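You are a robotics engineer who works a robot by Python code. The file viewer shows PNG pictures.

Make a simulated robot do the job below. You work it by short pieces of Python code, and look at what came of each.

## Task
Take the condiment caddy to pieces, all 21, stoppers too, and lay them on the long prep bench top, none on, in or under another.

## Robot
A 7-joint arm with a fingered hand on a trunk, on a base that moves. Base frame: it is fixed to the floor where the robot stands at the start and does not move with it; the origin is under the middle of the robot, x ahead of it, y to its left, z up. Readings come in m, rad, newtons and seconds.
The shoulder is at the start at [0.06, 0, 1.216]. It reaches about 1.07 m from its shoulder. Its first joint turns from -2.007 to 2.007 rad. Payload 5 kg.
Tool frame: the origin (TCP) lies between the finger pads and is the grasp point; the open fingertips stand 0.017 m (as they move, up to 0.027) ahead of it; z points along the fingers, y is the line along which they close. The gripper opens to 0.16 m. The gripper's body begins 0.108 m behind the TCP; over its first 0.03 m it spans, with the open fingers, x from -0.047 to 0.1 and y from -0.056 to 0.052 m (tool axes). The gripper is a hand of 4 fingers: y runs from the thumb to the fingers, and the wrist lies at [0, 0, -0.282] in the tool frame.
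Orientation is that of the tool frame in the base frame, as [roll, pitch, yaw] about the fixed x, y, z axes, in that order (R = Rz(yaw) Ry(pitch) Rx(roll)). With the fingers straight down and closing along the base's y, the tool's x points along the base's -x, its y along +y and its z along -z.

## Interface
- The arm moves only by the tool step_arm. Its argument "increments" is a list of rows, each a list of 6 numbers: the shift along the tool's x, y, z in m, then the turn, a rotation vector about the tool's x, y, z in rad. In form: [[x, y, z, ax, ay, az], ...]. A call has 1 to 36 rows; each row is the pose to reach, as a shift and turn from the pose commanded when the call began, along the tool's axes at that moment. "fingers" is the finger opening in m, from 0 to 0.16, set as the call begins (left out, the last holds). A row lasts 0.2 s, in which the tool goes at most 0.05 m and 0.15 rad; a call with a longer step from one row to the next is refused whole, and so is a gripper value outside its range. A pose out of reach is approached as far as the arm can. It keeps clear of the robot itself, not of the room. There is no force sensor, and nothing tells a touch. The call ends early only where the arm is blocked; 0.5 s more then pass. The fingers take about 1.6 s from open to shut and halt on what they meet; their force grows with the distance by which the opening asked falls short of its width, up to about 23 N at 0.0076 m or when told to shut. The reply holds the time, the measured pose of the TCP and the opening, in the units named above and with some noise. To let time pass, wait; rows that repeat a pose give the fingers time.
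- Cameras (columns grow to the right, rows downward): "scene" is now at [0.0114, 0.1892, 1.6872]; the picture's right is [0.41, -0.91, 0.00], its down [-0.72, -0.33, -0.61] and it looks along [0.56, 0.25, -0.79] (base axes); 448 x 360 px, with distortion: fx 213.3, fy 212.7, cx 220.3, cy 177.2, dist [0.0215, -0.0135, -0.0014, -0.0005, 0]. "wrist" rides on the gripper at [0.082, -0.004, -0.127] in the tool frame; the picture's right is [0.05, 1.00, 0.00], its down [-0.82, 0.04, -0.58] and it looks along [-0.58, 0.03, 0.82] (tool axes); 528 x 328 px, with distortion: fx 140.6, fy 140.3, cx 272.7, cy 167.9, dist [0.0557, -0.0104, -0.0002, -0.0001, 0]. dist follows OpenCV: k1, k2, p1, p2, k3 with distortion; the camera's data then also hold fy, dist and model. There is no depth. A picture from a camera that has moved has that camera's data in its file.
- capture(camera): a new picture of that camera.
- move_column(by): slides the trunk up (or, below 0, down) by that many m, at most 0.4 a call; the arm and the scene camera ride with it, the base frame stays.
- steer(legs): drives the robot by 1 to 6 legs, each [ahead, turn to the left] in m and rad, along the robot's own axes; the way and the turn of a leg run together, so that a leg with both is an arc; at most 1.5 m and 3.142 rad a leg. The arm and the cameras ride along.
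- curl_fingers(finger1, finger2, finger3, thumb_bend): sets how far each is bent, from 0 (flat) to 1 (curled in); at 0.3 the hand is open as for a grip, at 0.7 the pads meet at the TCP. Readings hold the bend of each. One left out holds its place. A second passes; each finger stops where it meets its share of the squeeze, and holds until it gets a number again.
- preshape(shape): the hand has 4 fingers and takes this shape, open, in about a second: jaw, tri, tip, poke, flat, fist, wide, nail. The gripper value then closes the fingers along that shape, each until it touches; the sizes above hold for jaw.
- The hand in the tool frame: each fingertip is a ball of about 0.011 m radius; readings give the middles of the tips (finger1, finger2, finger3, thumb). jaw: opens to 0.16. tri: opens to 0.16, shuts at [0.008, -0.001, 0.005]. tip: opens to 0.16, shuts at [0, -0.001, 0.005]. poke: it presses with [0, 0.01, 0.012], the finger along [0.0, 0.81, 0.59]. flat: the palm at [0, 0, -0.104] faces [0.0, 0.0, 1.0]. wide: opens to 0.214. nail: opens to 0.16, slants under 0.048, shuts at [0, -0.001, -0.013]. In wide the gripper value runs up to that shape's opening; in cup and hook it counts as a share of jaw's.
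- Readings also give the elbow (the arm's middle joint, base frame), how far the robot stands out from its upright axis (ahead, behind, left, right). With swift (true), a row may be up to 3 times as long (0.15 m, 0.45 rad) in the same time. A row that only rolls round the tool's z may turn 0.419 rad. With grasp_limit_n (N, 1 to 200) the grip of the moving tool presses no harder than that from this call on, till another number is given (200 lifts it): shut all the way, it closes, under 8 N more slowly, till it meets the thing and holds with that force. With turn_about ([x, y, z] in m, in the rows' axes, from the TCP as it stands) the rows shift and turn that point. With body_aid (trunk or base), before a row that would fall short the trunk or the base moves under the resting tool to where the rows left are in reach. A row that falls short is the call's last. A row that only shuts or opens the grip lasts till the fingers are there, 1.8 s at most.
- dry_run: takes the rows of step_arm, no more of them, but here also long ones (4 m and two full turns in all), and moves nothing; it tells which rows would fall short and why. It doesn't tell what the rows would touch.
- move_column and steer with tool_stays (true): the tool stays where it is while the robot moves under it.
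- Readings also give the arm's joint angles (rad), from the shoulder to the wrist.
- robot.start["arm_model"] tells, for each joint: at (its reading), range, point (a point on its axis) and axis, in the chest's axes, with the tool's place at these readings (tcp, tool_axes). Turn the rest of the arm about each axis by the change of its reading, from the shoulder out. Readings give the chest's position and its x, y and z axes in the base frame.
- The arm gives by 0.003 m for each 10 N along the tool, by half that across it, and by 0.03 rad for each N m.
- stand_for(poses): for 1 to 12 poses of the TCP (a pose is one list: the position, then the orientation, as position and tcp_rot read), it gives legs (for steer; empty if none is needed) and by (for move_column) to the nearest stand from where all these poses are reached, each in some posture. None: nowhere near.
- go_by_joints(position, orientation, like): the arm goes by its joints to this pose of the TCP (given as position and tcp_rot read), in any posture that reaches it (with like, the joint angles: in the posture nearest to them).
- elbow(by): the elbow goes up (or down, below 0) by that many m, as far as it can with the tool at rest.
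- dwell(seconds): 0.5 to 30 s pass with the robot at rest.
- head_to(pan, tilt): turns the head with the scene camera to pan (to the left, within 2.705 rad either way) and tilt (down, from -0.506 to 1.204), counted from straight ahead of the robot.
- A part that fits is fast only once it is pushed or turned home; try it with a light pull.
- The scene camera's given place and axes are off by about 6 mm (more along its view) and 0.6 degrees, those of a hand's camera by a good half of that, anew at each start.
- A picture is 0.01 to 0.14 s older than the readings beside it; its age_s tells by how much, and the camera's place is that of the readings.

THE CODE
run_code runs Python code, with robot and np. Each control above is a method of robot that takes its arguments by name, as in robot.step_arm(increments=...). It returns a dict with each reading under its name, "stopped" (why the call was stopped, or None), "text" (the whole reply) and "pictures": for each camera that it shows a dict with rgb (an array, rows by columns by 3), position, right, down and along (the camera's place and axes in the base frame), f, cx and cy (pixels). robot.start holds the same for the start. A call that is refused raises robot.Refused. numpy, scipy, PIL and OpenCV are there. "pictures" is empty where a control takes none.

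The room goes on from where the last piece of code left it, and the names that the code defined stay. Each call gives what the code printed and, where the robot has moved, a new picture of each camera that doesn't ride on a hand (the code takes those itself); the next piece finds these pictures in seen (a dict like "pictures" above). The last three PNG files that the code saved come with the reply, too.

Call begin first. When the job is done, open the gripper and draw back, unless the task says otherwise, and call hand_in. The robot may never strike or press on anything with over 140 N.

Request:
begin()

```text
The code runs in /workdir/runs/start0.
time: 0.0
position: [0.4611, 0.031, 1.1745]
tcp_rot: [-3.141, -0.001, 3.142]
gripper_width: 0.16
shape: jaw
bend: [0.3, 0.3, 0.3, 0.3]
fingertips: [[0.0305, 0.0898, 0.0069], [-0.0004, 0.0896, 0.0072], [-0.03, 0.0895, 0.0069], [0.0001, -0.0916, 0.0034]]
joint angles: [0.164, -0.009, 0.241, 2.061, -0.354, 1.283, -1.852]
elbow: [0.0949, 0.0021, 1.6039]
trunk travel left (down, up): [-0.825, 0.165]
robot x, y, heading: [0.003, -0.003, 0.003]
stands out: [0.518, 0.302, 0.345, 0.345]
chest position: [0.0001, -0.0003, 1.2155]
chest axes: [[1.0, 0.0, 0.0], [0.0, 1.0, -0.0001], [0.0, 0.0001, 1.0]]
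head pan, tilt: [0.428, 0.913]
at 0 s; pictures: scene
```

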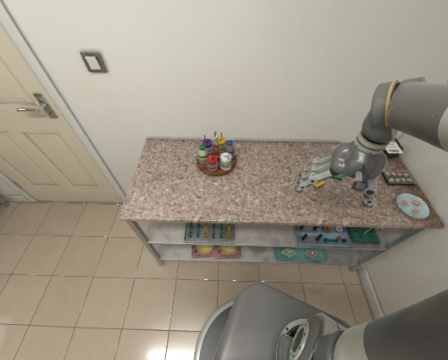

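```python
import json
print({k:(v if k not in('pictures',) else None) for k,v in robot.start.items()})
from PIL import Image
def save(p,name,s=3,crop=None):
    im=Image.fromarray(np.asarray(p['rgb']).astype('uint8'))
    if crop: im=im.crop(crop)
    im=im.resize((int(im.width*s),int(im.height*s)),Image.LANCZOS); im.save(name)
r=robot.capture(camera='scene'); sc=r['pictures']['scene']
print({k:v for k,v in sc.items() if k!='rgb'})
save(sc,'a.png',3)
save(sc,'b.png',10,(180,115,260,190))
r=robot.capture(camera='wrist'); wr=r['pictures']['wrist']
print({k:v for k,v in wr.items() if k!='rgb'})
save(wr,'c.png',2.5)
```

```text
{'stopped': None, 'text': 'time: 0.0\nposition: [0.4611, 0.031, 1.1745]\ntcp_rot: [-3.141, -0.001, 3.142]\ngripper_width: 0.16\nshape: jaw\nbend: [0.3, 0.3, 0.3, 0.3]\nfingertips: [[0.0305, 0.0898, 0.0069], [-0.0004, 0.0896, 0.0072], [-0.03, 0.0895, 0.0069], [0.0001, -0.0916, 0.0034]]\njoint angles: [0.164, -0.009, 0.241, 2.061, -0.354, 1.283, -1.852]\nelbow: [0.0949, 0.0021, 1.6039]\ntrunk travel left (down, up): [-0.825, 0.165]\nrobot x, y, heading: [0.003, -0.003, 0.003]\nstands out: [0.518, 0.302, 0.345, 0.345]\nchest position: [0.0001, -0.0003, 1.2155]\nchest axes: [[1.0, 0.0, 0.0], [0.0, 1.0, -0.0001], [0.0, 0.0001, 1.0]]\nhead pan, tilt: [0.428, 0.913]', 'time': 0.0, 'position': [0.4611, 0.031, 1.1745], 'tcp_rot': [-3.141, -0.001, 3.142], 'gripper_width': 0.16, 'shape': 'jaw', 'bend': [0.3, 0.3, 0.3, 0.3], 'fingertips': [[0.0305, 0.0898, 0.0069], [-0.0004, 0.0896, 0.0072], [-0.03, 0.0895, 0.0069], [0.0001, -0.0916, 0.0034]], 'joint angles': [0.164, -0.009, 0.241, 2.061, -0.354, 1.283, -1.852], 'elbow': [0.0949, 0.0021, 1.6039], 'trunk travel left (down, up)': [-0.825, 0.165], 'robot x, y, heading': [0.003, -0.003, 0.003], 'stands out': [0.518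, 0.302, 0.345, 0.345], 'chest position': [0.0001, -0.0003, 1.2155], 'chest axes': [[1.0, 0.0, 0.0], [0.0, 1.0, -0.0001], [0.0, 0.0001, 1.0]], 'head pan, tilt': [0.428, 0.913], 'pictures': None, 'arm_model': {'at': [0.16424, -0.00942, 0.24103, 2.06193, -0.35483, 1.28247, -1.85249], 'range': [[-1.95477, 1.95477], [-0.31416, 2.70526], [-2.56563, 2.56563], [0.03491, 2.56563], [-2.86234, 2.86234], [-2.86234, 2.86234], [-3.00197, 3.00197]], 'point': [[0.06, -0.0001, -0.0999], [0.06, -0.0001, 0.0001], [0.0589, 0.0001, 0.1161], [0.0958, 0.0035, 0.3873], [0.2252, 0.0134, 0.364], [0.4614, 0.0313, 0.2402], [0.4614, 0.0313, 0.1702]], 'axis': [[0.0, 0.0001, -1.0], [0.1635, 0.9865, 0.0001], [-0.0094, 0.0015, 1.0], [-0.0766, 0.9971, -0.0022], [0.8836, 0.0669, -0.4634], [0.2408, 0.8318, -0.5002], [0.0, 0.0, -1.0]], 'slides': [False, False, False, False, False, False, False], 'tcp': [0.4614, 0.0313, -0.0416], 'tool_axes': [[-1.0, 0.0, 0.0], [0.0, 1.0, 0.0], [0.0, 0.0, -1.0]]}}
{'position': array([0.0114, 0.1892, 1.6872]), 'right': array([ 4.149e-01, -9.099e-01,  1.000e-04]), 'down': array([-0.7201, -0.3284, -0.6113]), 'along': array([ 0.5562,  0.2536, -0.7914]), 'f': 213.3, 'cx': 220.3, 'cy': 177.2, 'fy': 212.7, 'dist': array([ 0.0215, -0.0135, -0.0014, -0.0005,  0.    ]), 'model': 'radial', 'age_s': 0.048}
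{'position': array([0.3795, 0.0266, 1.3012]), 'right': array([-5.260e-02,  9.986e-01,  4.000e-04]), 'down': array([0.8152, 0.0427, 0.5775]), 'along': array([ 0.5768,  0.0308, -0.8163]), 'f': 140.6, 'cx': 272.7, 'cy': 167.9, 'fy': 140.3, 'dist': array([ 0.0557, -0.0104, -0.0002, -0.0001,  0.    ]), 'model': 'radial', 'age_s': 0.046}
at 0 s; pictures: a.png, b.png, c.png
```

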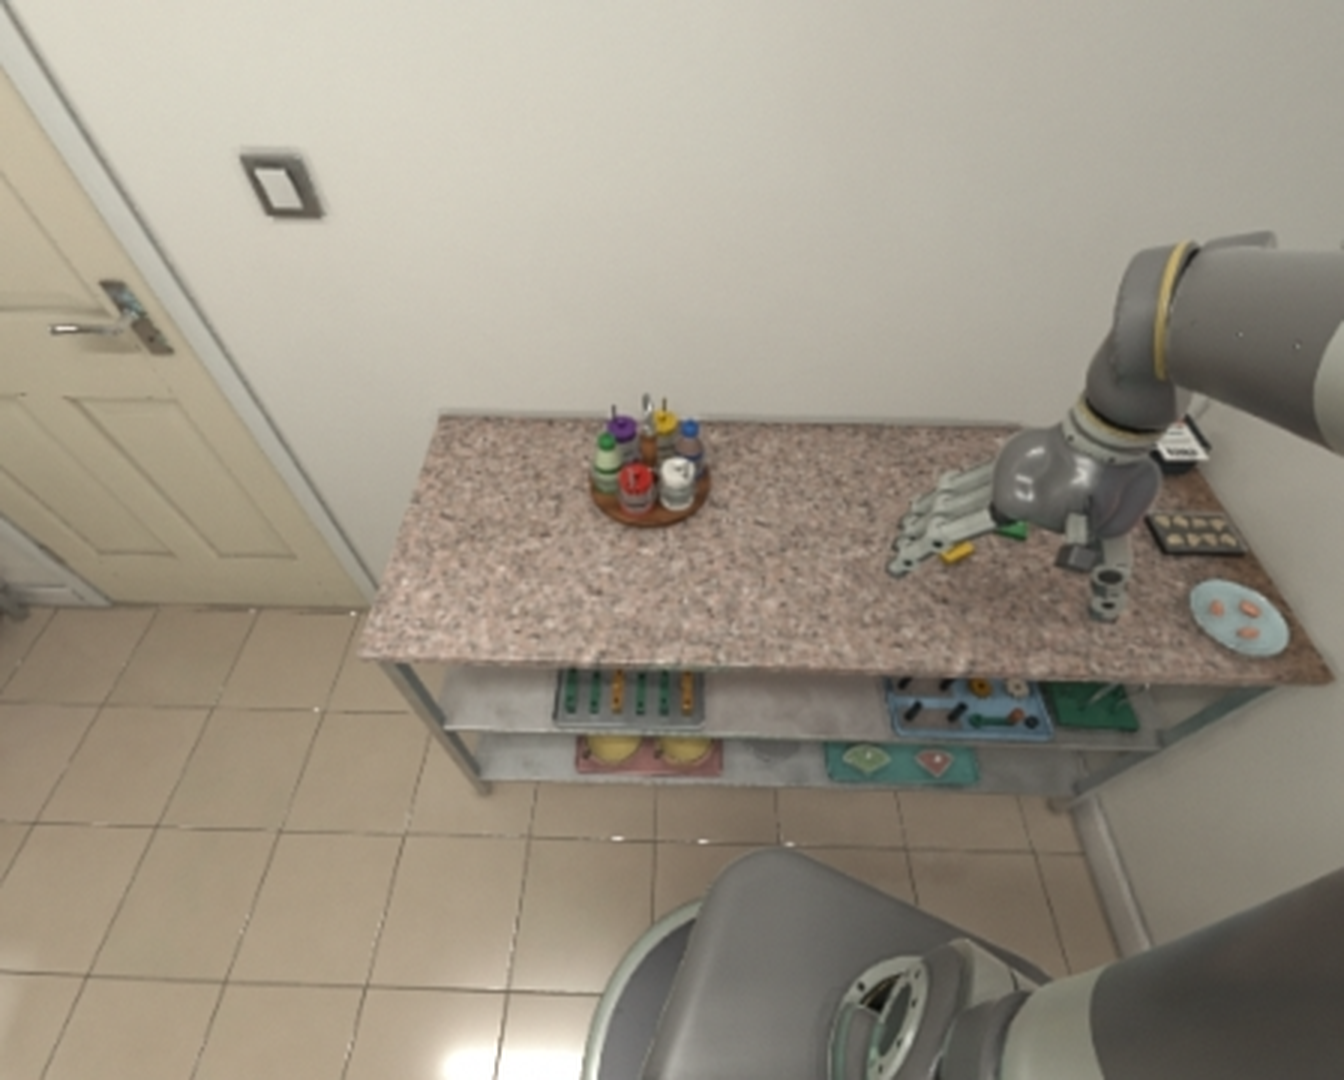

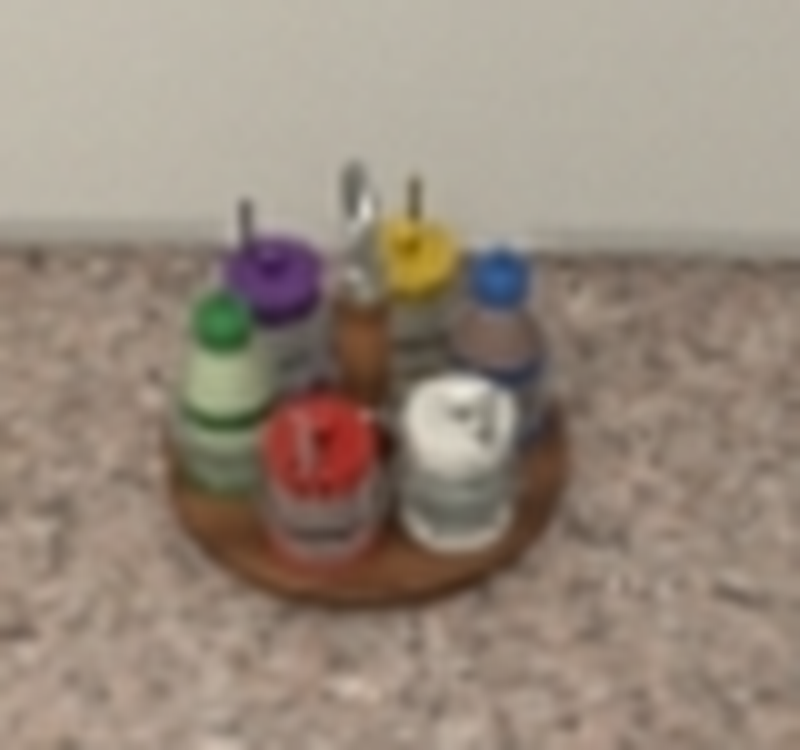

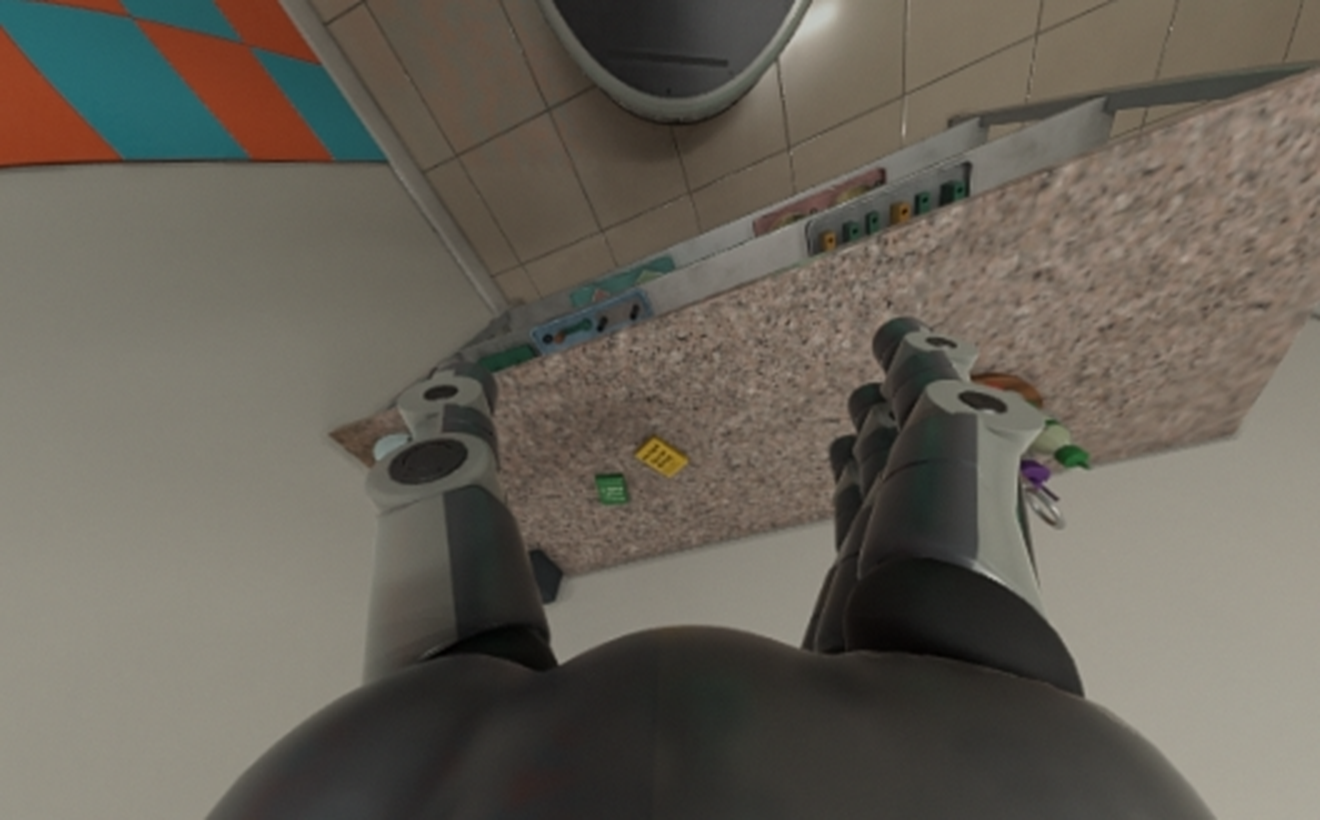

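```python
import cv2
from scipy.spatial.transform import Rotation as Rot
np.set_printoptions(precision=4,suppress=True,linewidth=150)
def K(p): return np.array([[p['f'],0,p['cx']],[0,p.get('fy',p['f']),p['cy']],[0,0,1.]])
def Rc(p):
    M=np.array([p['right'],p['down'],p['along']],float).T
    U,_,V=np.linalg.svd(M); return U@V
def ray(p,u,v):
    x=cv2.undistortPointsIter(np.array([[[u,v]]],float),K(p),np.array(p['dist'],float),None,None,(3,100,1e-9))[0,0]
    d=Rc(p)@np.array([x[0],x[1],1]); return np.array(p['position'],float),d/np.linalg.norm(d)
def proj(p,P):
    P=np.atleast_2d(np.array(P,float)); Q=(P-p['position'])@Rc(p)
    uv,_=cv2.projectPoints(Q,np.zeros(3),np.zeros(3),K(p),np.array(p['dist'],float)); return uv[:,0,:]
def onz(p,u,v,z):
    o,d=ray(p,u,v); return o+d*(z-o[2])/d[2]
def tri(obs):
    A=np.zeros((3,3));b=np.zeros(3);rs=[ray(*o) for o in obs]
    for o,d in rs:
        M=np.eye(3)-np.outer(d,d);A+=M;b+=M@o
    P=np.linalg.solve(A,b)
    return P,np.array([np.linalg.norm(np.cross(P-o,d)) for o,d in rs])
def S(u,v,s,c=(0,0)): return ((u+.5)/s-.5+c[0],(v+.5)/s-.5+c[1])
print(tri([(sc,*S(1333,682,3)),(wr,*S(330,434,2.5))]))
print(tri([(sc,*S(441,416,3)),(wr,*S(1237,435,2.5))]))
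print(tri([(sc,*S(606,443,3)),(wr,*S(1073,457,2.5))]))
print(tri([(sc,*S(957,553,3)),(wr,*S(661,457,2.5))]))
for z in (.85,.9):
  for uv in [(362,654),(441,416),(1333,682),(650,485),(957,553),(1012,530)]: print(z,onz(sc,*S(*uv,3),z))
```

```text
(array([ 0.7666, -0.5214,  0.8298]), array([0.002, 0.002]))
(array([0.7344, 1.0235, 0.7778]), array([0.0038, 0.0038]))
(array([0.7046, 0.6132, 0.8957]), array([0.0025, 0.0025]))
(array([0.7515, 0.0116, 0.8679]), array([0.0067, 0.0067]))
0.85 [0.22   0.7572 0.85  ]
0.85 [0.6815 0.9597 0.85  ]
0.85 [ 0.7463 -0.5034  0.85  ]
0.85 [0.6874 0.5203 0.85  ]
0.85 [0.7585 0.0083 0.85  ]
0.85 [ 0.844  -0.0663  0.85  ]
0.9 [0.2075 0.7233 0.9   ]
0.9 [0.6415 0.9137 0.9   ]
0.9 [ 0.7024 -0.462   0.9   ]
0.9 [0.647  0.5005 0.9   ]
0.9 [0.7139 0.0191 0.9   ]
0.9 [ 0.7943 -0.0511  0.9   ]
at 0 s; pictures: none, as the robot has not moved
```

```python
ST={'r':r}
def upd(r):
    ST['r']=r
    if r.get('stopped'): print('STOPPED:',r['stopped'])
    return r
def pose():
    r=ST['r']; return np.array(r['position'],float),Rot.from_euler('xyz',r['tcp_rot']).as_matrix()
def show(*keys):
    r=ST['r']
    for k in ('time','position','tcp_rot','gripper_width')+keys: print(k,r.get(k),end=' | ')
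    print()
def cap(c='wrist'):
    r=robot.capture(camera=c); upd(r); return r['pictures'][c]
print(onz(wr,*S(680,122,2.5),0.3),onz(wr,*S(680,122,2.5),0.1))
r=upd(robot.steer(legs=[[0,1.29],[0.18,0],[0,0.394-1.29]]))
print(r['text'])
r=upd(robot.head_to(pan=-0.15,tilt=0.85))
sc=cap('scene');wr=cap()
save(sc,'a.png',3);save(wr,'c.png',2.5)
```

```text
[0.3065 0.0179 0.3   ] [0.2919 0.0162 0.1   ]
time: 7.1
position: [0.4617, 0.3858, 1.1759]
tcp_rot: [-3.141, 0.001, -2.736]
gripper_width: 0.16
shape: jaw
bend: [0.3, 0.3, 0.3, 0.3]
fingertips: [[0.0297, 0.0899, 0.006], [0.0, 0.0896, 0.0066], [-0.0298, 0.0901, 0.0068], [0.0001, -0.0916, 0.0034]]
joint angles: [0.164, -0.01, 0.241, 2.061, -0.354, 1.285, -1.854]
elbow: [0.1365, 0.2188, 1.6027]
trunk travel left (down, up): [-0.825, 0.165]
robot x, y, heading: [0.0508, 0.173, 0.403]
stands out: [0.518, 0.302, 0.345, 0.345]
chest position: [0.05, 0.1748, 1.2155]
chest axes: [[0.9192, 0.3938, 0.0001], [-0.3938, 0.9192, -0.0002], [-0.0001, 0.0002, 1.0]]
head pan, tilt: [0.428, 0.913]
at 8 s; pictures: scene, a.png, c.png
```

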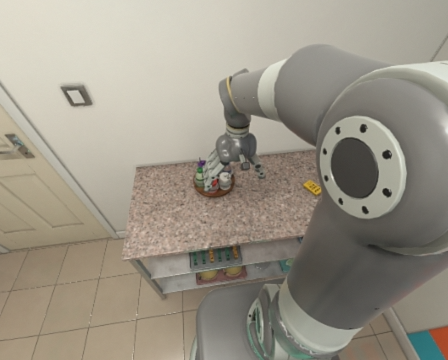

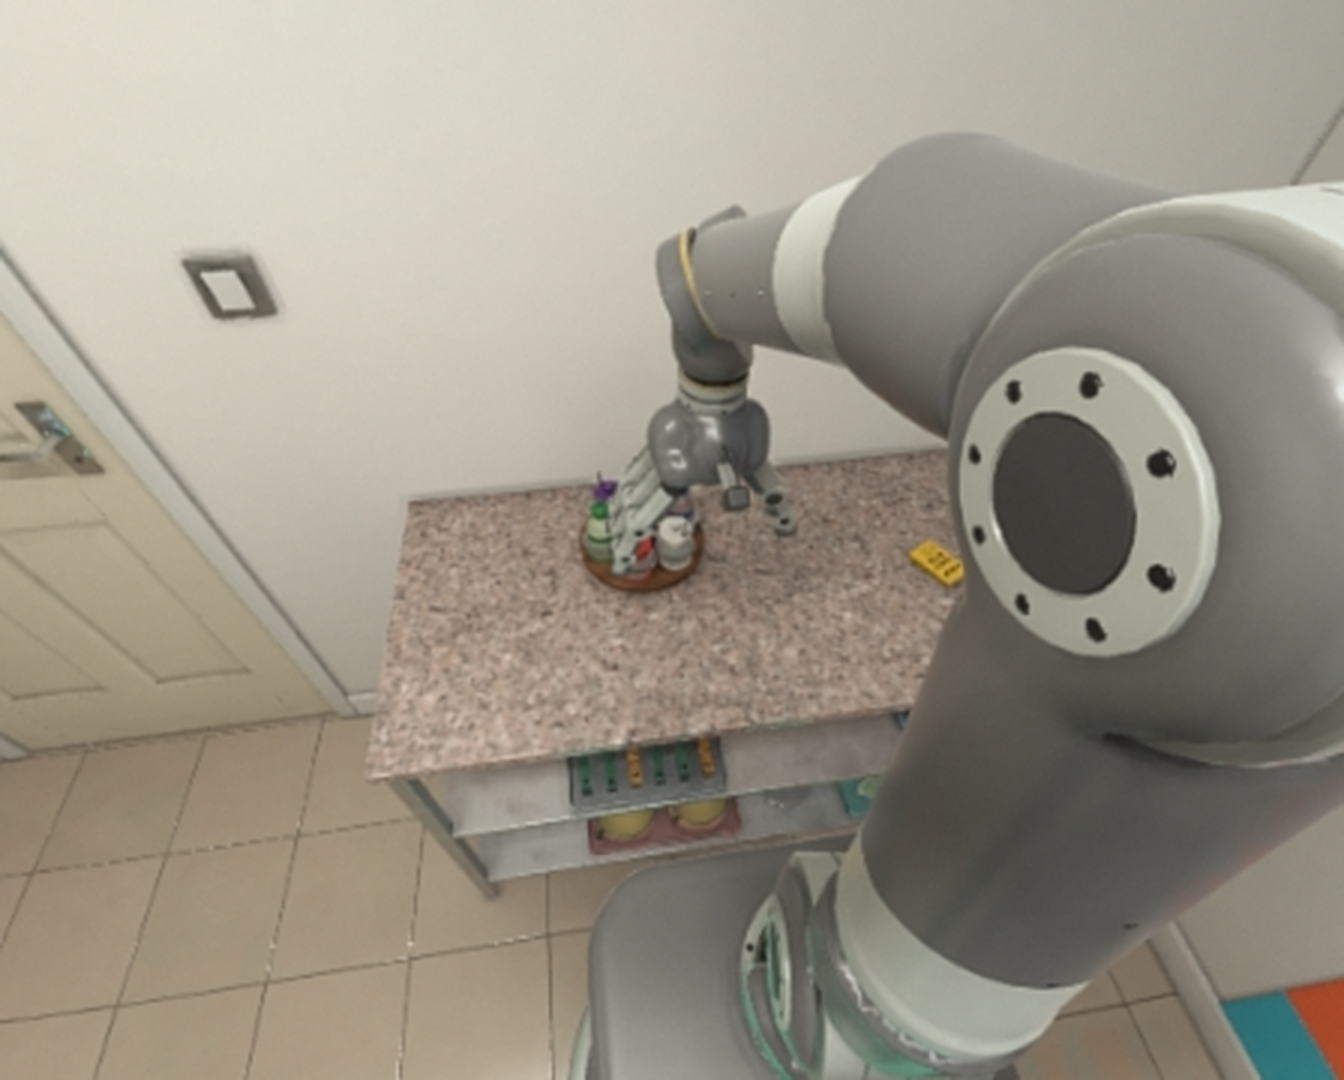

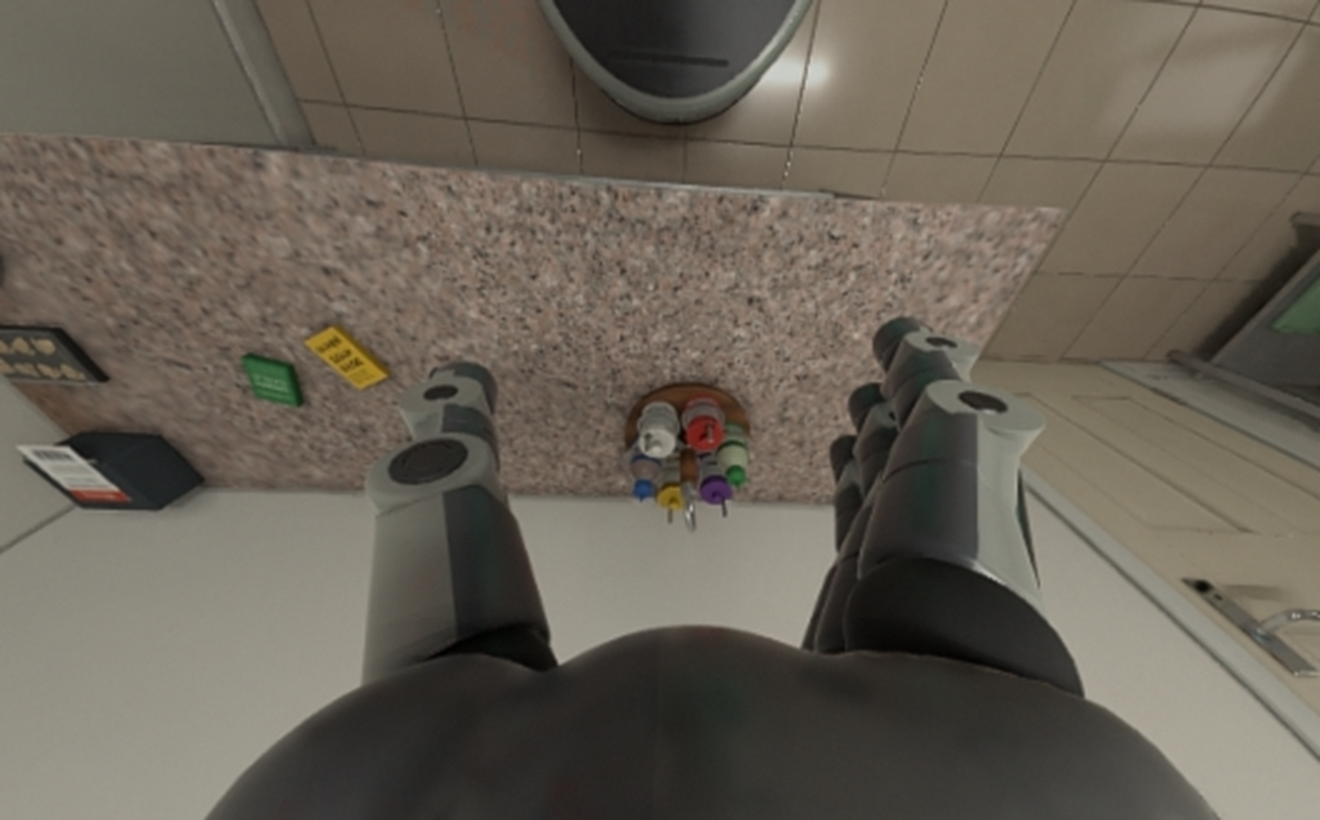

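```python
from PIL import ImageDraw
H=0.40
RW=Rot.from_euler('z',H).as_matrix()   # bench->base
def pose():
    r=ST['r']; return RW.T@np.array(r['position'],float),RW.T@Rot.from_euler('xyz',r['tcp_rot']).as_matrix()
PICS={}
def cap(c='wrist',n=1,name=None):
    ims=[]
    for i in range(n):
        r=robot.capture(camera=c); upd(r); p=dict(r['pictures'][c]); ims.append(p['rgb'].astype(float))
    p['rgb']=np.mean(ims,0).round().astype('uint8')
    for k in ('position','right','down','along'): p[k]=RW.T@np.array(p[k],float)
    p['tool']=pose(); p['cam']=c
    if name: PICS[name]=p
    return p
def RD(yaw=0,tilt=0,roll=0):
    # yaw about z (deg); tilt>0: fingers lean away from the camera side (forward at yaw 0); roll about tool x
    return Rot.from_euler('z',yaw,degrees=True).as_matrix()@Rot.from_euler('y',-tilt,degrees=True).as_matrix()@np.diag([-1.,1,-1])@Rot.from_euler('x',roll,degrees=True).as_matrix()
CMD={}
def sync(): CMD['P'],CMD['R']=pose()
def rows_for(wps,v=0.04,w=0.13,P0=None,R0=None):
    P0=CMD['P'] if P0 is None else P0; R0=CMD['R'] if R0 is None else R0
    out=[];P,R=P0,R0
    for wp in wps:
        P1=np.array(wp[0],float);R1=R if (len(wp)<2 or wp[1] is None) else wp[1]
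        vv=wp[2] if len(wp)>2 else v
        rv=Rot.from_matrix(R.T@R1).as_rotvec()
        ww=w
        if np.linalg.norm(P1-P)<1e-4 and np.linalg.norm(rv[:2])<1e-4 and w>=0.13: ww=0.25
        n=max(1,int(np.ceil(max(np.linalg.norm(P1-P)/vv,np.linalg.norm(rv)/ww)-1e-9)))
        for i in range(1,n+1):
            out.append((P+(P1-P)*i/n,R@Rot.from_rotvec(rv*i/n).as_matrix()))
        P,R=P1,R1
    return out
def inc(rows,P0,R0): return [list(map(float,R0.T@(P-P0)))+list(map(float,Rot.from_matrix(R0.T@R).as_rotvec())) for P,R in rows]
def path(wps,v=0.04,w=0.13,**kw):
    rows=rows_for(wps,v,w)
    while rows:
        n=min(36,len(rows))
        while Rot.from_matrix(CMD['R'].T@rows[n-1][1]).magnitude()>2.8 or max(Rot.from_matrix(CMD['R'].T@x[1]).magnitude() for x in rows[:n])>2.8: n-=1
        ch,rows=rows[:n],rows[n:]
        r=upd(robot.step_arm(increments=inc(ch,CMD['P'],CMD['R']),**kw)); kw.pop('fingers',None)
        CMD['P'],CMD['R']=ch[-1]
        P,R=pose(); e=np.linalg.norm(P-CMD['P']); er=Rot.from_matrix(R.T@CMD['R']).magnitude()
        if r.get('stopped') or e>0.012 or er>0.08:
            print('OFF',P-CMD['P'],er); print(r['text'][:400]); sync(); raise RuntimeError('move fell short')
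    return r
def go(P,R=None,v=0.04,**kw): return path([(P,R)],v,**kw)
def rel(d,v=0.02,**kw): return go(CMD['P']+np.array(d),None,v,**kw)
def dry(wps):
    rows=[(np.array(w[0],float),w[1]) for w in wps]
    return robot.dry_run(increments=inc(rows,CMD['P'],CMD['R']))['text']
def st():
    P,R=pose(); r=ST['r']
    print('t',r['time'],'P',P,'err',P-CMD['P'],'rerr',Rot.from_matrix(CMD['R'].T@R).as_rotvec(),'w',r['gripper_width'],r['shape'],'bend',r['bend'],'q',r['joint angles'])
def view(p,name,ctr=None,half=(70,55),s=8,marks=(),lines=(),gam=0.8,ticks=True):
    a=p['rgb']
    if ctr is None: c=(0,0,a.shape[1],a.shape[0]); s=min(s,2.5 if p['cam']=='wrist' else 3)
    else:
        if len(ctr)==3: ctr=proj(p,ctr)[0]
        c=(int(ctr[0]-half[0]),int(ctr[1]-half[1]),int(ctr[0]-half[0])+2*half[0],int(ctr[1]-half[1])+2*half[1])
    a=(255*(a/255.)**gam).astype('uint8')
    im=Image.fromarray(a).crop(c); im=im.resize((int(im.width*s),int(im.height*s)),Image.BICUBIC)
    fl=p['cam']=='wrist'
    if fl: im=im.rotate(180)
    def T(u,v):
        x,y=(u-c[0]+.5)*s-.5,(v-c[1]+.5)*s-.5
        return (im.width-1-x,im.height-1-y) if fl else (x,y)
    d=ImageDraw.Draw(im)
    for m in marks:
        x,y=T(*proj(p,m)[0]); d.line([x-6,y,x+6,y],fill=(0,255,255)); d.line([x,y-6,x,y+6],fill=(0,255,255))
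    for L in lines:
        d.line([T(*q) for q in proj(p,L)],fill=(0,255,255))
    def inv(x,y):
        if fl: x,y=im.width-1-x,im.height-1-y
        return (p,(x+.5)/s-.5+c[0],(y+.5)/s-.5+c[1])
    im.save(name+'.png'); V[name]=inv; return im
V={}
sync(); st()
CMD['R']=CMD['R']
print(dry([([0.78,0.22,1.10],RD(0,0)),([0.86,0.22,1.10],RD(0,0))]))
go([0.76,0.22,1.10],RD(0,0)); st()
p=cap(n=3,name='p1'); view(p,'p1',[0.865,0.22,0.9],(70,60),8)
```

```text
Traceback (most recent call last):
  File "code4", line 80, in <module>
    sync(); st()
    ~~~~^^
  File "code4", line 21, in sync
    def sync(): CMD['P'],CMD['R']=pose()
                                  ~~~~^^
  File "code4", line 6, in pose
    r=ST['r']; return RW.T@np.array(r['position'],float),RW.T@Rot.from_euler('xyz',r['tcp_rot']).as_matrix()
                                    ~^^^^^^^^^^^^
KeyError: 'position'
at 8 s; pictures: none, as the robot has not moved
```

```python
print(ST['r'].keys(), ST['r']['text'])
def upd(r):
    if 'position' in r: ST['r']=r
    if r.get('stopped'): print('STOPPED:',r['stopped'])
    return r
upd(robot.dwell(seconds=0.5))
sync(); st()
print(dry([([0.78,0.22,1.10],RD(0,0)),([0.86,0.22,1.10],RD(0,0))]))
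r=go([0.76,0.22,1.10],RD(0,0)); st(); print(r['pictures'].keys())
p=cap(n=3,name='p1'); view(p,'p1',[0.865,0.22,0.9],(70,60),8)
```

```text
dict_keys(['stopped', 'text', 'taken', 'pictures']) taken
t 9.0 P [0.5756 0.1758 1.1758] err [0. 0. 0.] rerr [0. 0. 0.] w 0.16 jaw bend [0.3, 0.3, 0.3, 0.3] q [0.164, -0.01, 0.241, 2.061, -0.356, 1.285, -1.854]
every row is in reach
fingertips at the last pose, as now bent (base frame): [[0.644, 0.608, 1.093], [0.672, 0.62, 1.093], [0.699, 0.631, 1.093], [0.742, 0.452, 1.095]]
t 10.6 P [0.7591 0.2179 1.097 ] err [-0.0009 -0.0021 -0.003 ] rerr [0.0026 0.006  0.0034] w 0.16 jaw bend [0.3, 0.3, 0.3, 0.3] q [0.049, 0.536, 0.236, 1.545, -0.494, 1.278, -1.696]
dict_keys([])
at 11 s; pictures: scene, p1.png
```

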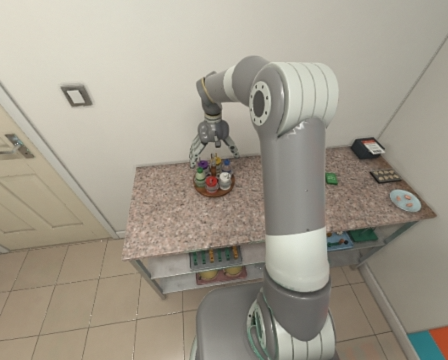

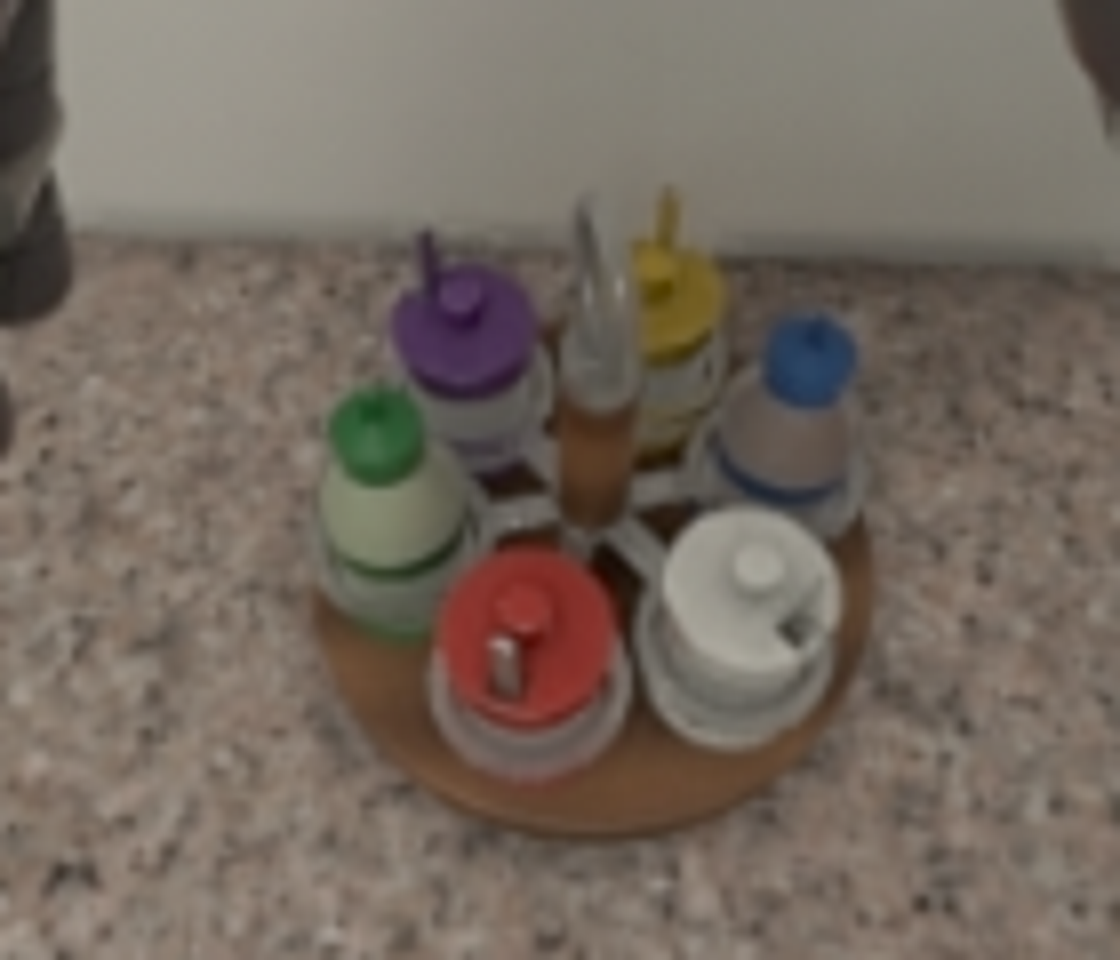

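```python
C0=np.array([0.865,0.22,0.9])
go([0.76,0.38,1.08],RD(-50,0)); st()
p=cap(n=3,name='p2'); view(p,'p2',C0,(70,60),8)
go([0.76,0.06,1.08],RD(50,0)); st()
p=cap(n=3,name='p3'); view(p,'p3',C0,(70,60),8)
```

```text
t 12.5 P [0.7612 0.3807 1.0807] err [0.0012 0.0007 0.0007] rerr [-0.0046 -0.      0.0049] w 0.16 jaw bend [0.3, 0.3, 0.3, 0.3] q [-0.318, 0.646, 0.096, 1.386, -0.429, 1.309, -0.634]
t 15.8 P [0.7581 0.0602 1.0793] err [-0.0019  0.0002 -0.0007] rerr [ 0.0016 -0.002   0.0001] w 0.16 jaw bend [0.3, 0.3, 0.3, 0.3] q [0.428, 0.565, 0.384, 1.573, -0.571, 1.23, -2.759]
at 16 s; pictures: scene, p2.png, p3.png
```

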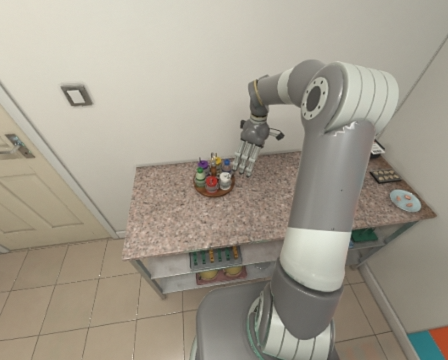

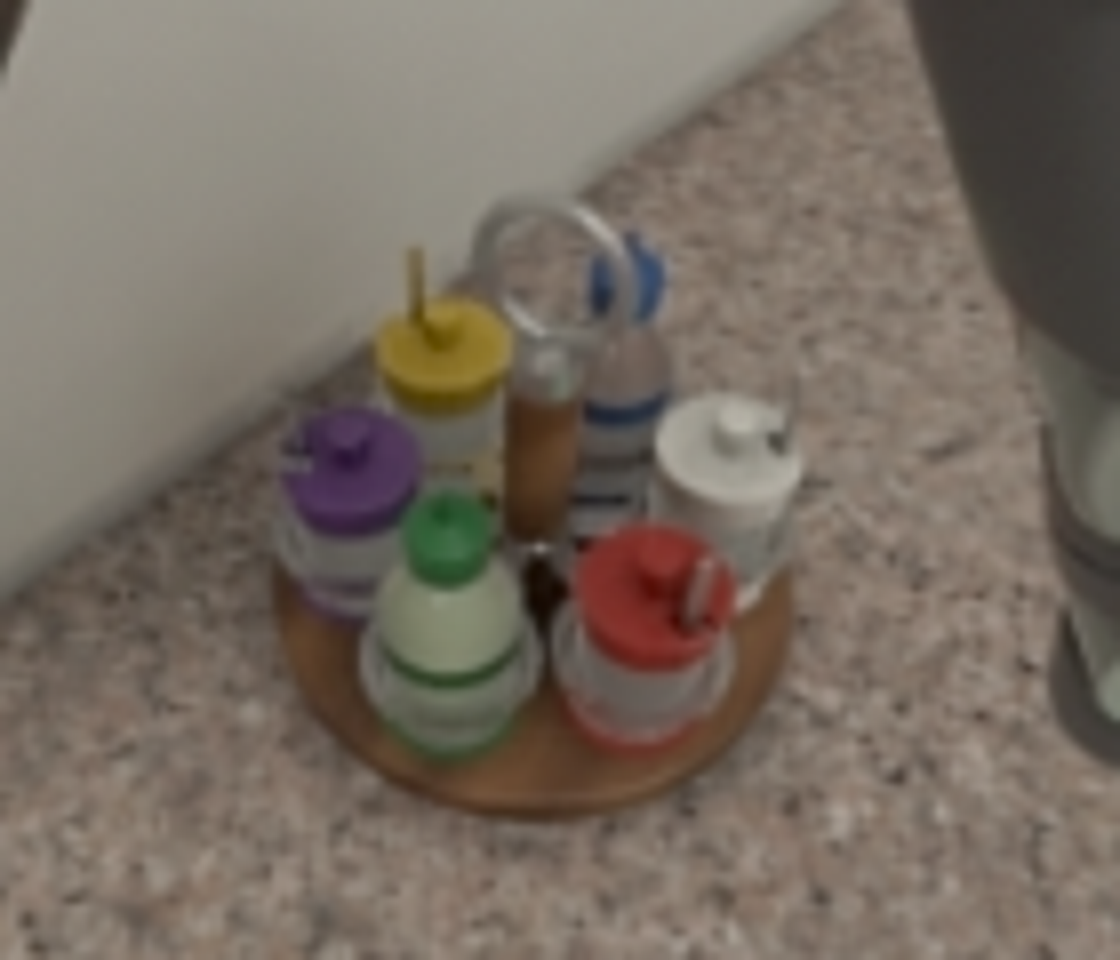

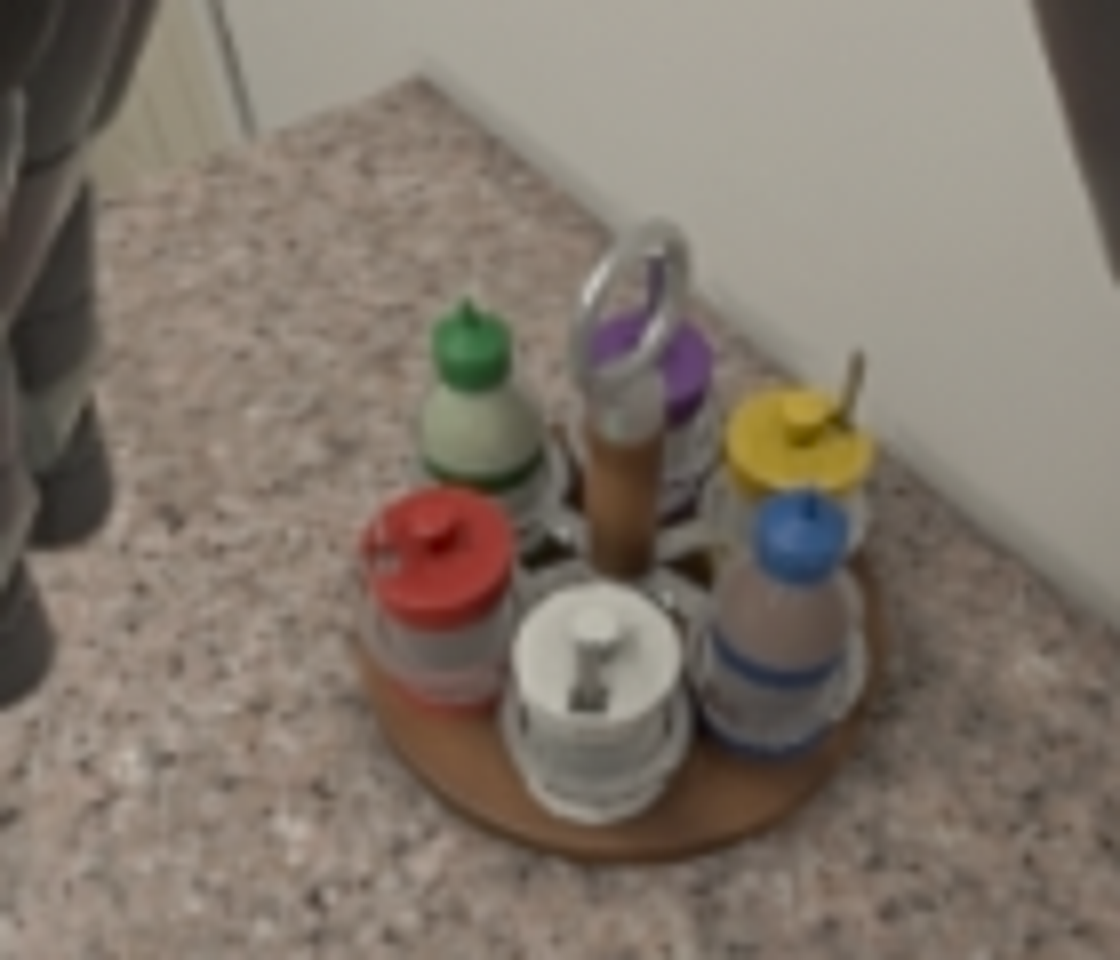

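```python
def T3(**kw): return tri([V[k](*xy) for k,xy in kw.items()])
print('red',T3(p1=(523,603),p2=(663,552),p3=(433,515)))
print('white',T3(p1=(760,565),p2=(738,418),p3=(597,622)))
print('yellow',T3(p1=(652,262),p2=(440,318),p3=(805,406)))
print('purple',T3(p1=(460,290),p2=(347,432)))
print('green tip',T3(p1=(372,395),p2=(445,502),p3=(466,302)))
print('blue tip',T3(p1=(817,318),p2=(633,236),p3=(808,492)))
print('ring top',T3(p1=(588,200),p2=(548,200),p3=(645,230)))
print('ysp',T3(p1=(670,190),p2=(415,250),p3=(858,353)))
print('psp',T3(p1=(427,235),p3=(657,257)))
print('rsp',T3(p1=(502,642),p2=(708,562)))
for k in 'p1','p2','p3':
    p=PICS[k];P,R=p['tool']; print(R.T@(p['position']-P), (R.T@Rc(p)).T.ravel())
```

```text
red (array([0.8153, 0.225 , 0.9035]), array([0.0022, 0.0043, 0.0024]))
white (array([0.8327, 0.154 , 0.903 ]), array([0.0014, 0.0043, 0.0031]))
yellow (array([0.9555, 0.1858, 0.9007]), array([0.0021, 0.0053, 0.0032]))
purple (array([0.9359, 0.2563, 0.9011]), array([0.0038, 0.0038]))
green tip (array([0.8675, 0.276 , 0.9348]), array([0.0026, 0.0047, 0.0023]))
blue tip (array([0.9017, 0.1357, 0.9381]), array([0.0025, 0.0041, 0.0017]))
ring top (array([0.89  , 0.2082, 0.9983]), array([0.005 , 0.0055, 0.0026]))
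ysp (array([0.9729, 0.1807, 0.9215]), array([0.002 , 0.0047, 0.0027]))
psp (array([0.9511, 0.2679, 0.9213]), array([0.0014, 0.0014]))
rsp (array([0.7948, 0.2307, 0.9212]), array([0.0029, 0.0029]))
[ 0.0809 -0.0044 -0.1267] [ 0.0509  0.9987 -0.0004 -0.8143  0.0412 -0.579  -0.5782  0.0298  0.8153]
[ 0.0831 -0.0028 -0.1273] [ 0.0533  0.9986  0.002  -0.8148  0.0447 -0.578  -0.5773  0.0291  0.816 ]
[ 0.0823 -0.0042 -0.127 ] [ 0.0511  0.9987 -0.0006 -0.8151  0.0413 -0.5778 -0.5771  0.03    0.8162]
at 16 s; pictures: none, as the robot has not moved
```

```python
go([0.68,0.02,1.05],RD(30,0))
cal=[]
i=0
for yaw,tilt,P in [(40,0,[0.66,0.02,0.98]),(0,0,[0.66,0.02,0.92]),(-40,0,[0.66,0.02,0.98]),(-90,0,[0.68,0.02,0.92]),(-90,-20,[0.68,0.02,0.98]),(-135,0,[0.68,0.02,0.95]),(-180,0,[0.68,0.02,0.92]),(-180,-15,[0.68,0.0,0.98]),(-220,0,[0.68,0.0,0.95]),(-130,15,[0.68,0.02,0.95]),(-40,15,[0.68,0.02,0.93])]:
    go(P,RD(yaw,tilt)); upd(robot.dwell(seconds=0.5)); st()
    cap(n=2,name='c%d'%i); cal.append('c%d'%i); i+=1
view(PICS['c3'],'a');view(PICS['c6'],'b')
```

```text
t 18.4 P [0.6594 0.0213 0.9791] err [-0.0006  0.0013 -0.0009] rerr [-0.0036 -0.      0.0045] w 0.16 jaw bend [0.3, 0.3, 0.3, 0.3] q [0.527, 0.52, 0.332, 1.95, -0.463, 0.831, -2.525]
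t 20.4 P [0.6616 0.0195 0.9188] err [ 0.0016 -0.0005 -0.0012] rerr [-0.0006 -0.002  -0.0016] w 0.16 jaw bend [0.3, 0.3, 0.3, 0.3] q [0.379, 0.62, 0.148, 1.953, -0.326, 0.67, -1.864]
t 22.5 P [0.6617 0.0192 0.9789] err [ 0.0017 -0.0008 -0.0011] rerr [-0.0036 -0.002  -0.0005] w 0.16 jaw bend [0.3, 0.3, 0.3, 0.3] q [0.253, 0.496, -0.002, 1.95, -0.204, 0.806, -1.335]
t 24.8 P [0.681  0.0213 0.917 ] err [ 0.001   0.0013 -0.003 ] rerr [ 0.0006  0.004  -0.0012] w 0.16 jaw bend [0.3, 0.3, 0.3, 0.3] q [0.068, 0.658, -0.216, 1.888, 0.049, 0.721, -0.613]
t 26.3 P [0.679  0.0209 0.9781] err [-0.001   0.0009 -0.0019] rerr [-0.0059  0.0019  0.0008] w 0.16 jaw bend [0.3, 0.3, 0.3, 0.3] q [0.386, 0.618, -0.037, 1.791, 0.147, 1.08, -1.0]
t 28.6 P [0.6802 0.0191 0.9499] err [ 0.0002 -0.0009 -0.0001] rerr [-0.0036  0.001   0.0024] w 0.16 jaw bend [0.3, 0.3, 0.3, 0.3] q [-0.08, 0.62, -0.4, 1.895, 0.148, 0.806, 0.051]
t 30.9 P [0.6795 0.0187 0.9179] err [-0.0005 -0.0013 -0.0021] rerr [ 0.0006 -0.003  -0.002 ] w 0.16 jaw bend [0.3, 0.3, 0.3, 0.3] q [-0.204, 0.731, -0.562, 1.887, 0.375, 0.812, 0.658]
t 32.4 P [ 0.6796 -0.0003  0.9783] err [-0.0004 -0.0003 -0.0017] rerr [-0.0003 -0.0028 -0.001 ] w 0.16 jaw bend [0.3, 0.3, 0.3, 0.3] q [-0.094, 0.48, -0.487, 2.1, 0.586, 0.531, 0.494]
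t 34.5 P [ 0.6795 -0.0002  0.9491] err [-0.0005 -0.0002 -0.0009] rerr [0.0006 0.005  0.0009] w 0.16 jaw bend [0.3, 0.3, 0.3, 0.3] q [-0.323, 0.752, -0.775, 1.876, 0.466, 0.946, 1.192]
t 38.1 P [0.6787 0.0198 0.9475] err [-0.0013 -0.0002 -0.0025] rerr [0.0015 0.0018 0.0035] w 0.16 jaw bend [0.3, 0.3, 0.3, 0.3] q [-0.25, 0.731, -0.492, 1.766, -0.131, 0.995, 0.194]
t 41.7 P [0.6803 0.0196 0.93  ] err [ 0.0003 -0.0004  0.    ] rerr [ 0.0035  0.0008 -0.0005] w 0.16 jaw bend [0.3, 0.3, 0.3, 0.3] q [0.098, 0.539, -0.084, 2.1, -0.408, 0.342, -0.819]
at 42 s; pictures: scene, a.png, b.png
```

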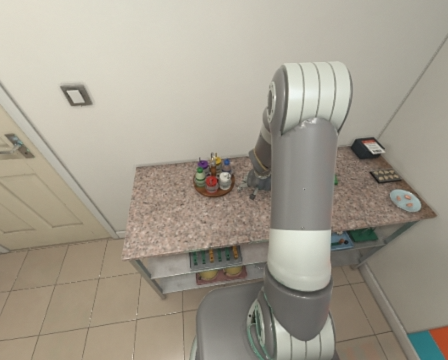

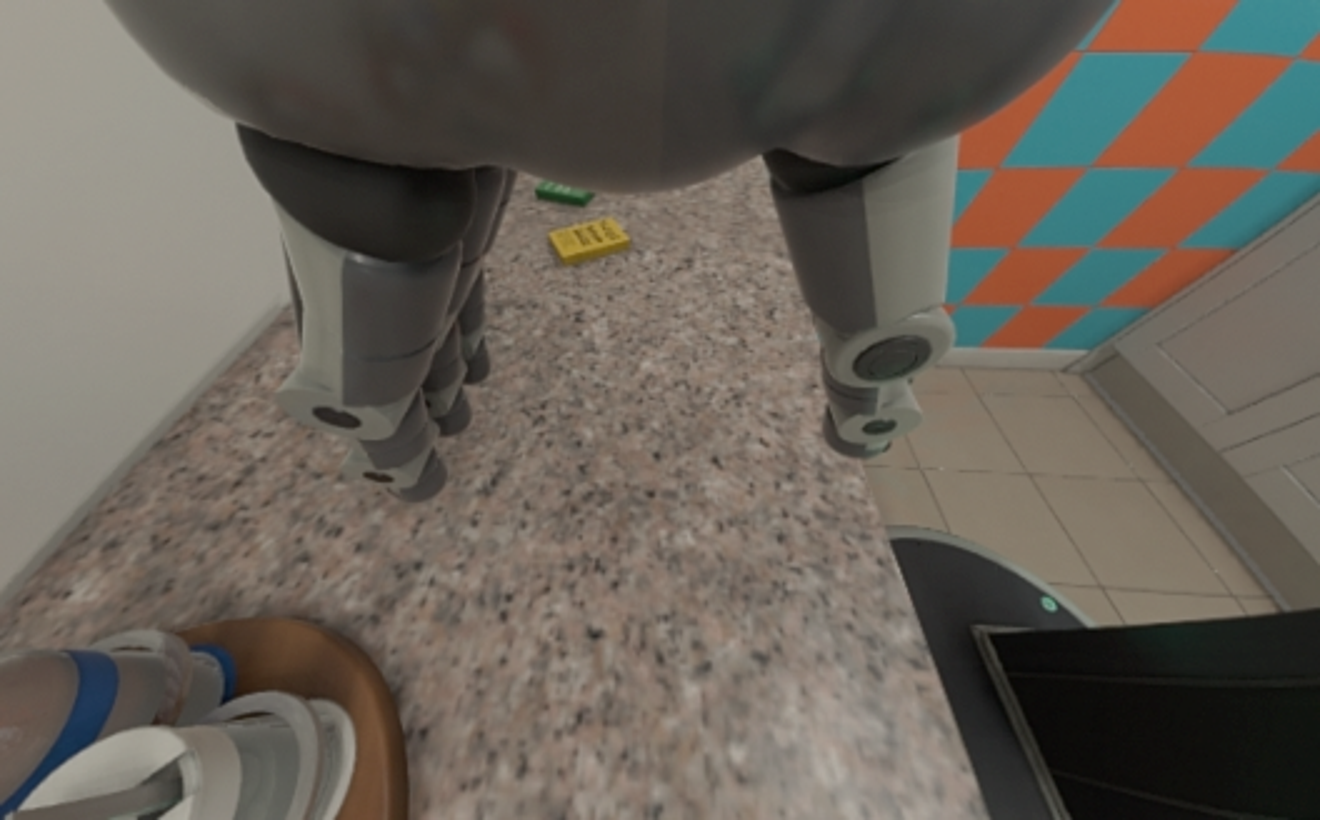

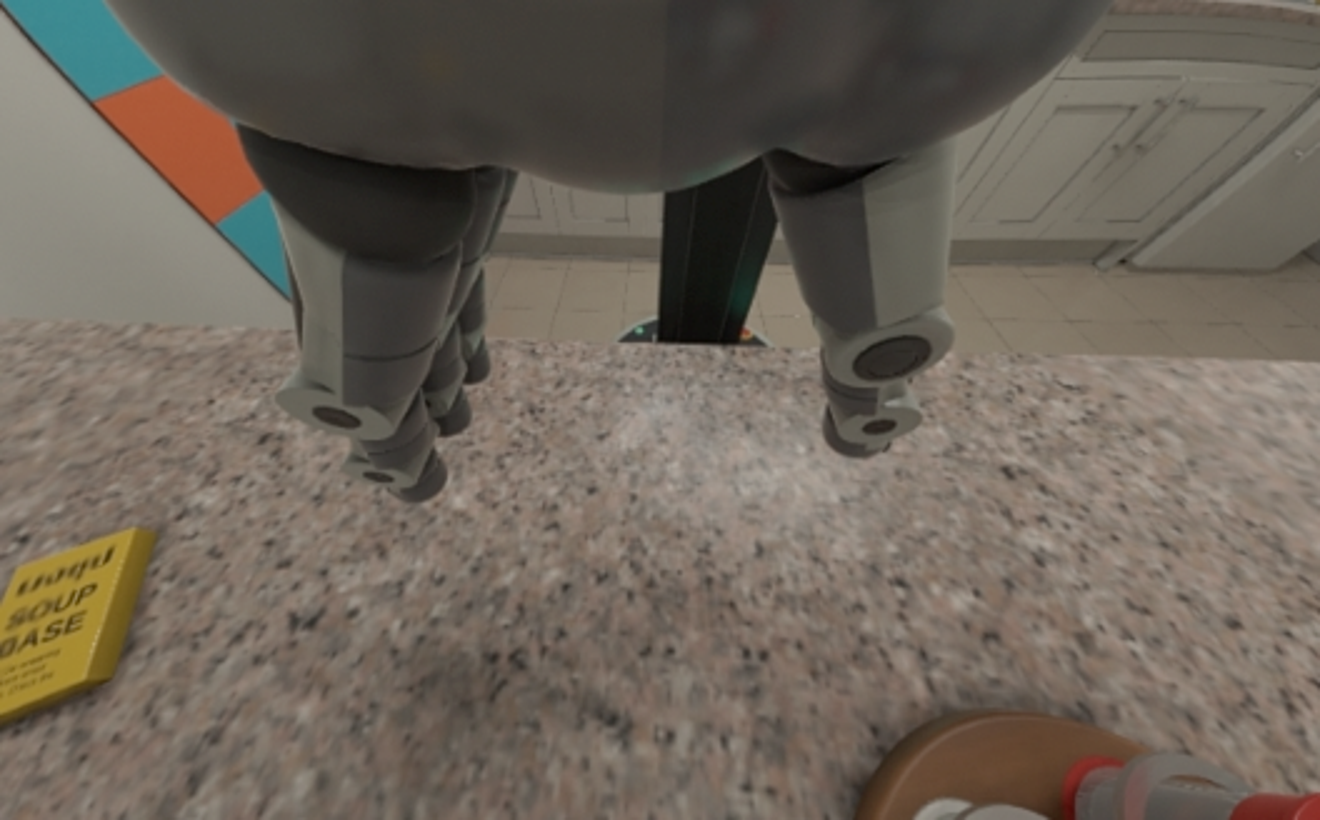

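```python
from scipy.optimize import least_squares
def projf(p,P):
    Q=(P-p['position'])@Rc(p); z=np.maximum(Q[...,2],1e-3); x=Q[...,0]/z;y=Q[...,1]/z
    k1,k2,p1,p2,k3=p['dist']; r2=x*x+y*y; g=1+k1*r2+k2*r2*r2
    xd=x*g+2*p1*x*y+p2*(r2+2*x*x); yd=y*g+p1*(r2+2*y*y)+2*p2*x*y
    u=p['f']*xd+p['cx']; v=p['fy']*yd+p['cy']
    bad=(Q[...,2]<0.01)|(r2>5)
    return np.where(bad,-1e4,u),np.where(bad,-1e4,v)
def ortho(p,z,ur,vr,res):
    us=np.arange(ur[1],ur[0],-res); vs=np.arange(vr[1],vr[0],-res)
    U,Vv=np.meshgrid(us,vs,indexing='ij'); P=np.stack([U,Vv,np.full_like(U,z)],-1)
    u,v=projf(p,P)
    im=cv2.remap(p['rgb'],u.astype('f4'),v.astype('f4'),cv2.INTER_CUBIC)
    return im,u,v,P
def handmask(u,v):
    x=527-u;y=327-v
    ok=(u>5)&(u<522)&(v>5)&(v<322)&(y>85)
    ok&=~((x>85)&(x<210)&(y<205)); ok&=~((x>300)&(x<390)&(y<190))
    return ok
def matches(a,b,z,ur=(0.53,0.85),vr=(-0.15,0.2),res=0.0012,hw=14,sr=14):
    A,ua,va,P=ortho(a,z,ur,vr,res); B,ub,vb,_=ortho(b,z,ur,vr,res)
    ma=cv2.erode(handmask(ua,va).astype('u1'),np.ones((2*hw,2*hw))); mb=cv2.erode(handmask(ub,vb).astype('u1'),np.ones((2*hw,2*hw)))
    A=cv2.cvtColor(A,cv2.COLOR_RGB2GRAY).astype('f4');B=cv2.cvtColor(B,cv2.COLOR_RGB2GRAY).astype('f4')
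    out=[];m=hw+sr
    for i in range(m,A.shape[0]-m,20):
        for j in range(m,A.shape[1]-m,20):
            if not(ma[i,j] and mb[i,j]): continue
            c=cv2.matchTemplate(B[i-m:i+m+1,j-m:j+m+1],A[i-hw:i+hw+1,j-hw:j+hw+1],cv2.TM_CCOEFF_NORMED)
            y,x=np.unravel_index(c.argmax(),c.shape)
            if c.max()<0.7 or min(x,y)==0 or max(x,y)==2*sr: continue
            dy=.5*(c[y-1,x]-c[y+1,x])/(c[y-1,x]-2*c[y,x]+c[y+1,x]); dx=.5*(c[y,x-1]-c[y,x+1])/(c[y,x-1]-2*c[y,x]+c[y,x+1])
            Pb=P[i,j]-res*np.array([y+dy-sr,x+dx-sr,0])
            out.append((P[i,j],Pb))
    return np.array(out)
for z in (0.78,0.79,0.80,0.81,0.82):
    m=matches(PICS['c1'],PICS['c2'],z); m2=matches(PICS['c3'],PICS['c6'],z); print(z,len(m),len(m2), (m[:,1]-m[:,0]).mean(0) if len(m) else '',(m2[:,1]-m2[:,0]).mean(0) if len(m2) else '')
```

```text
0.78 76 66 [-0.0044 -0.0029  0.    ] [-0.0019  0.0093  0.    ]
0.79 74 62 [-0.0032 -0.0012  0.    ] [0.0015 0.0059 0.    ]
0.8 66 54 [-0.0019  0.0005  0.    ] [0.0048 0.0025 0.    ]
0.81 63 50 [-0.0006  0.0022  0.    ] [ 0.0083 -0.0008  0.    ]
0.82 60 47 [0.0007 0.004  0.    ] [ 0.0117 -0.0042  0.    ]
at 42 s; pictures: none, as the robot has not moved
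```

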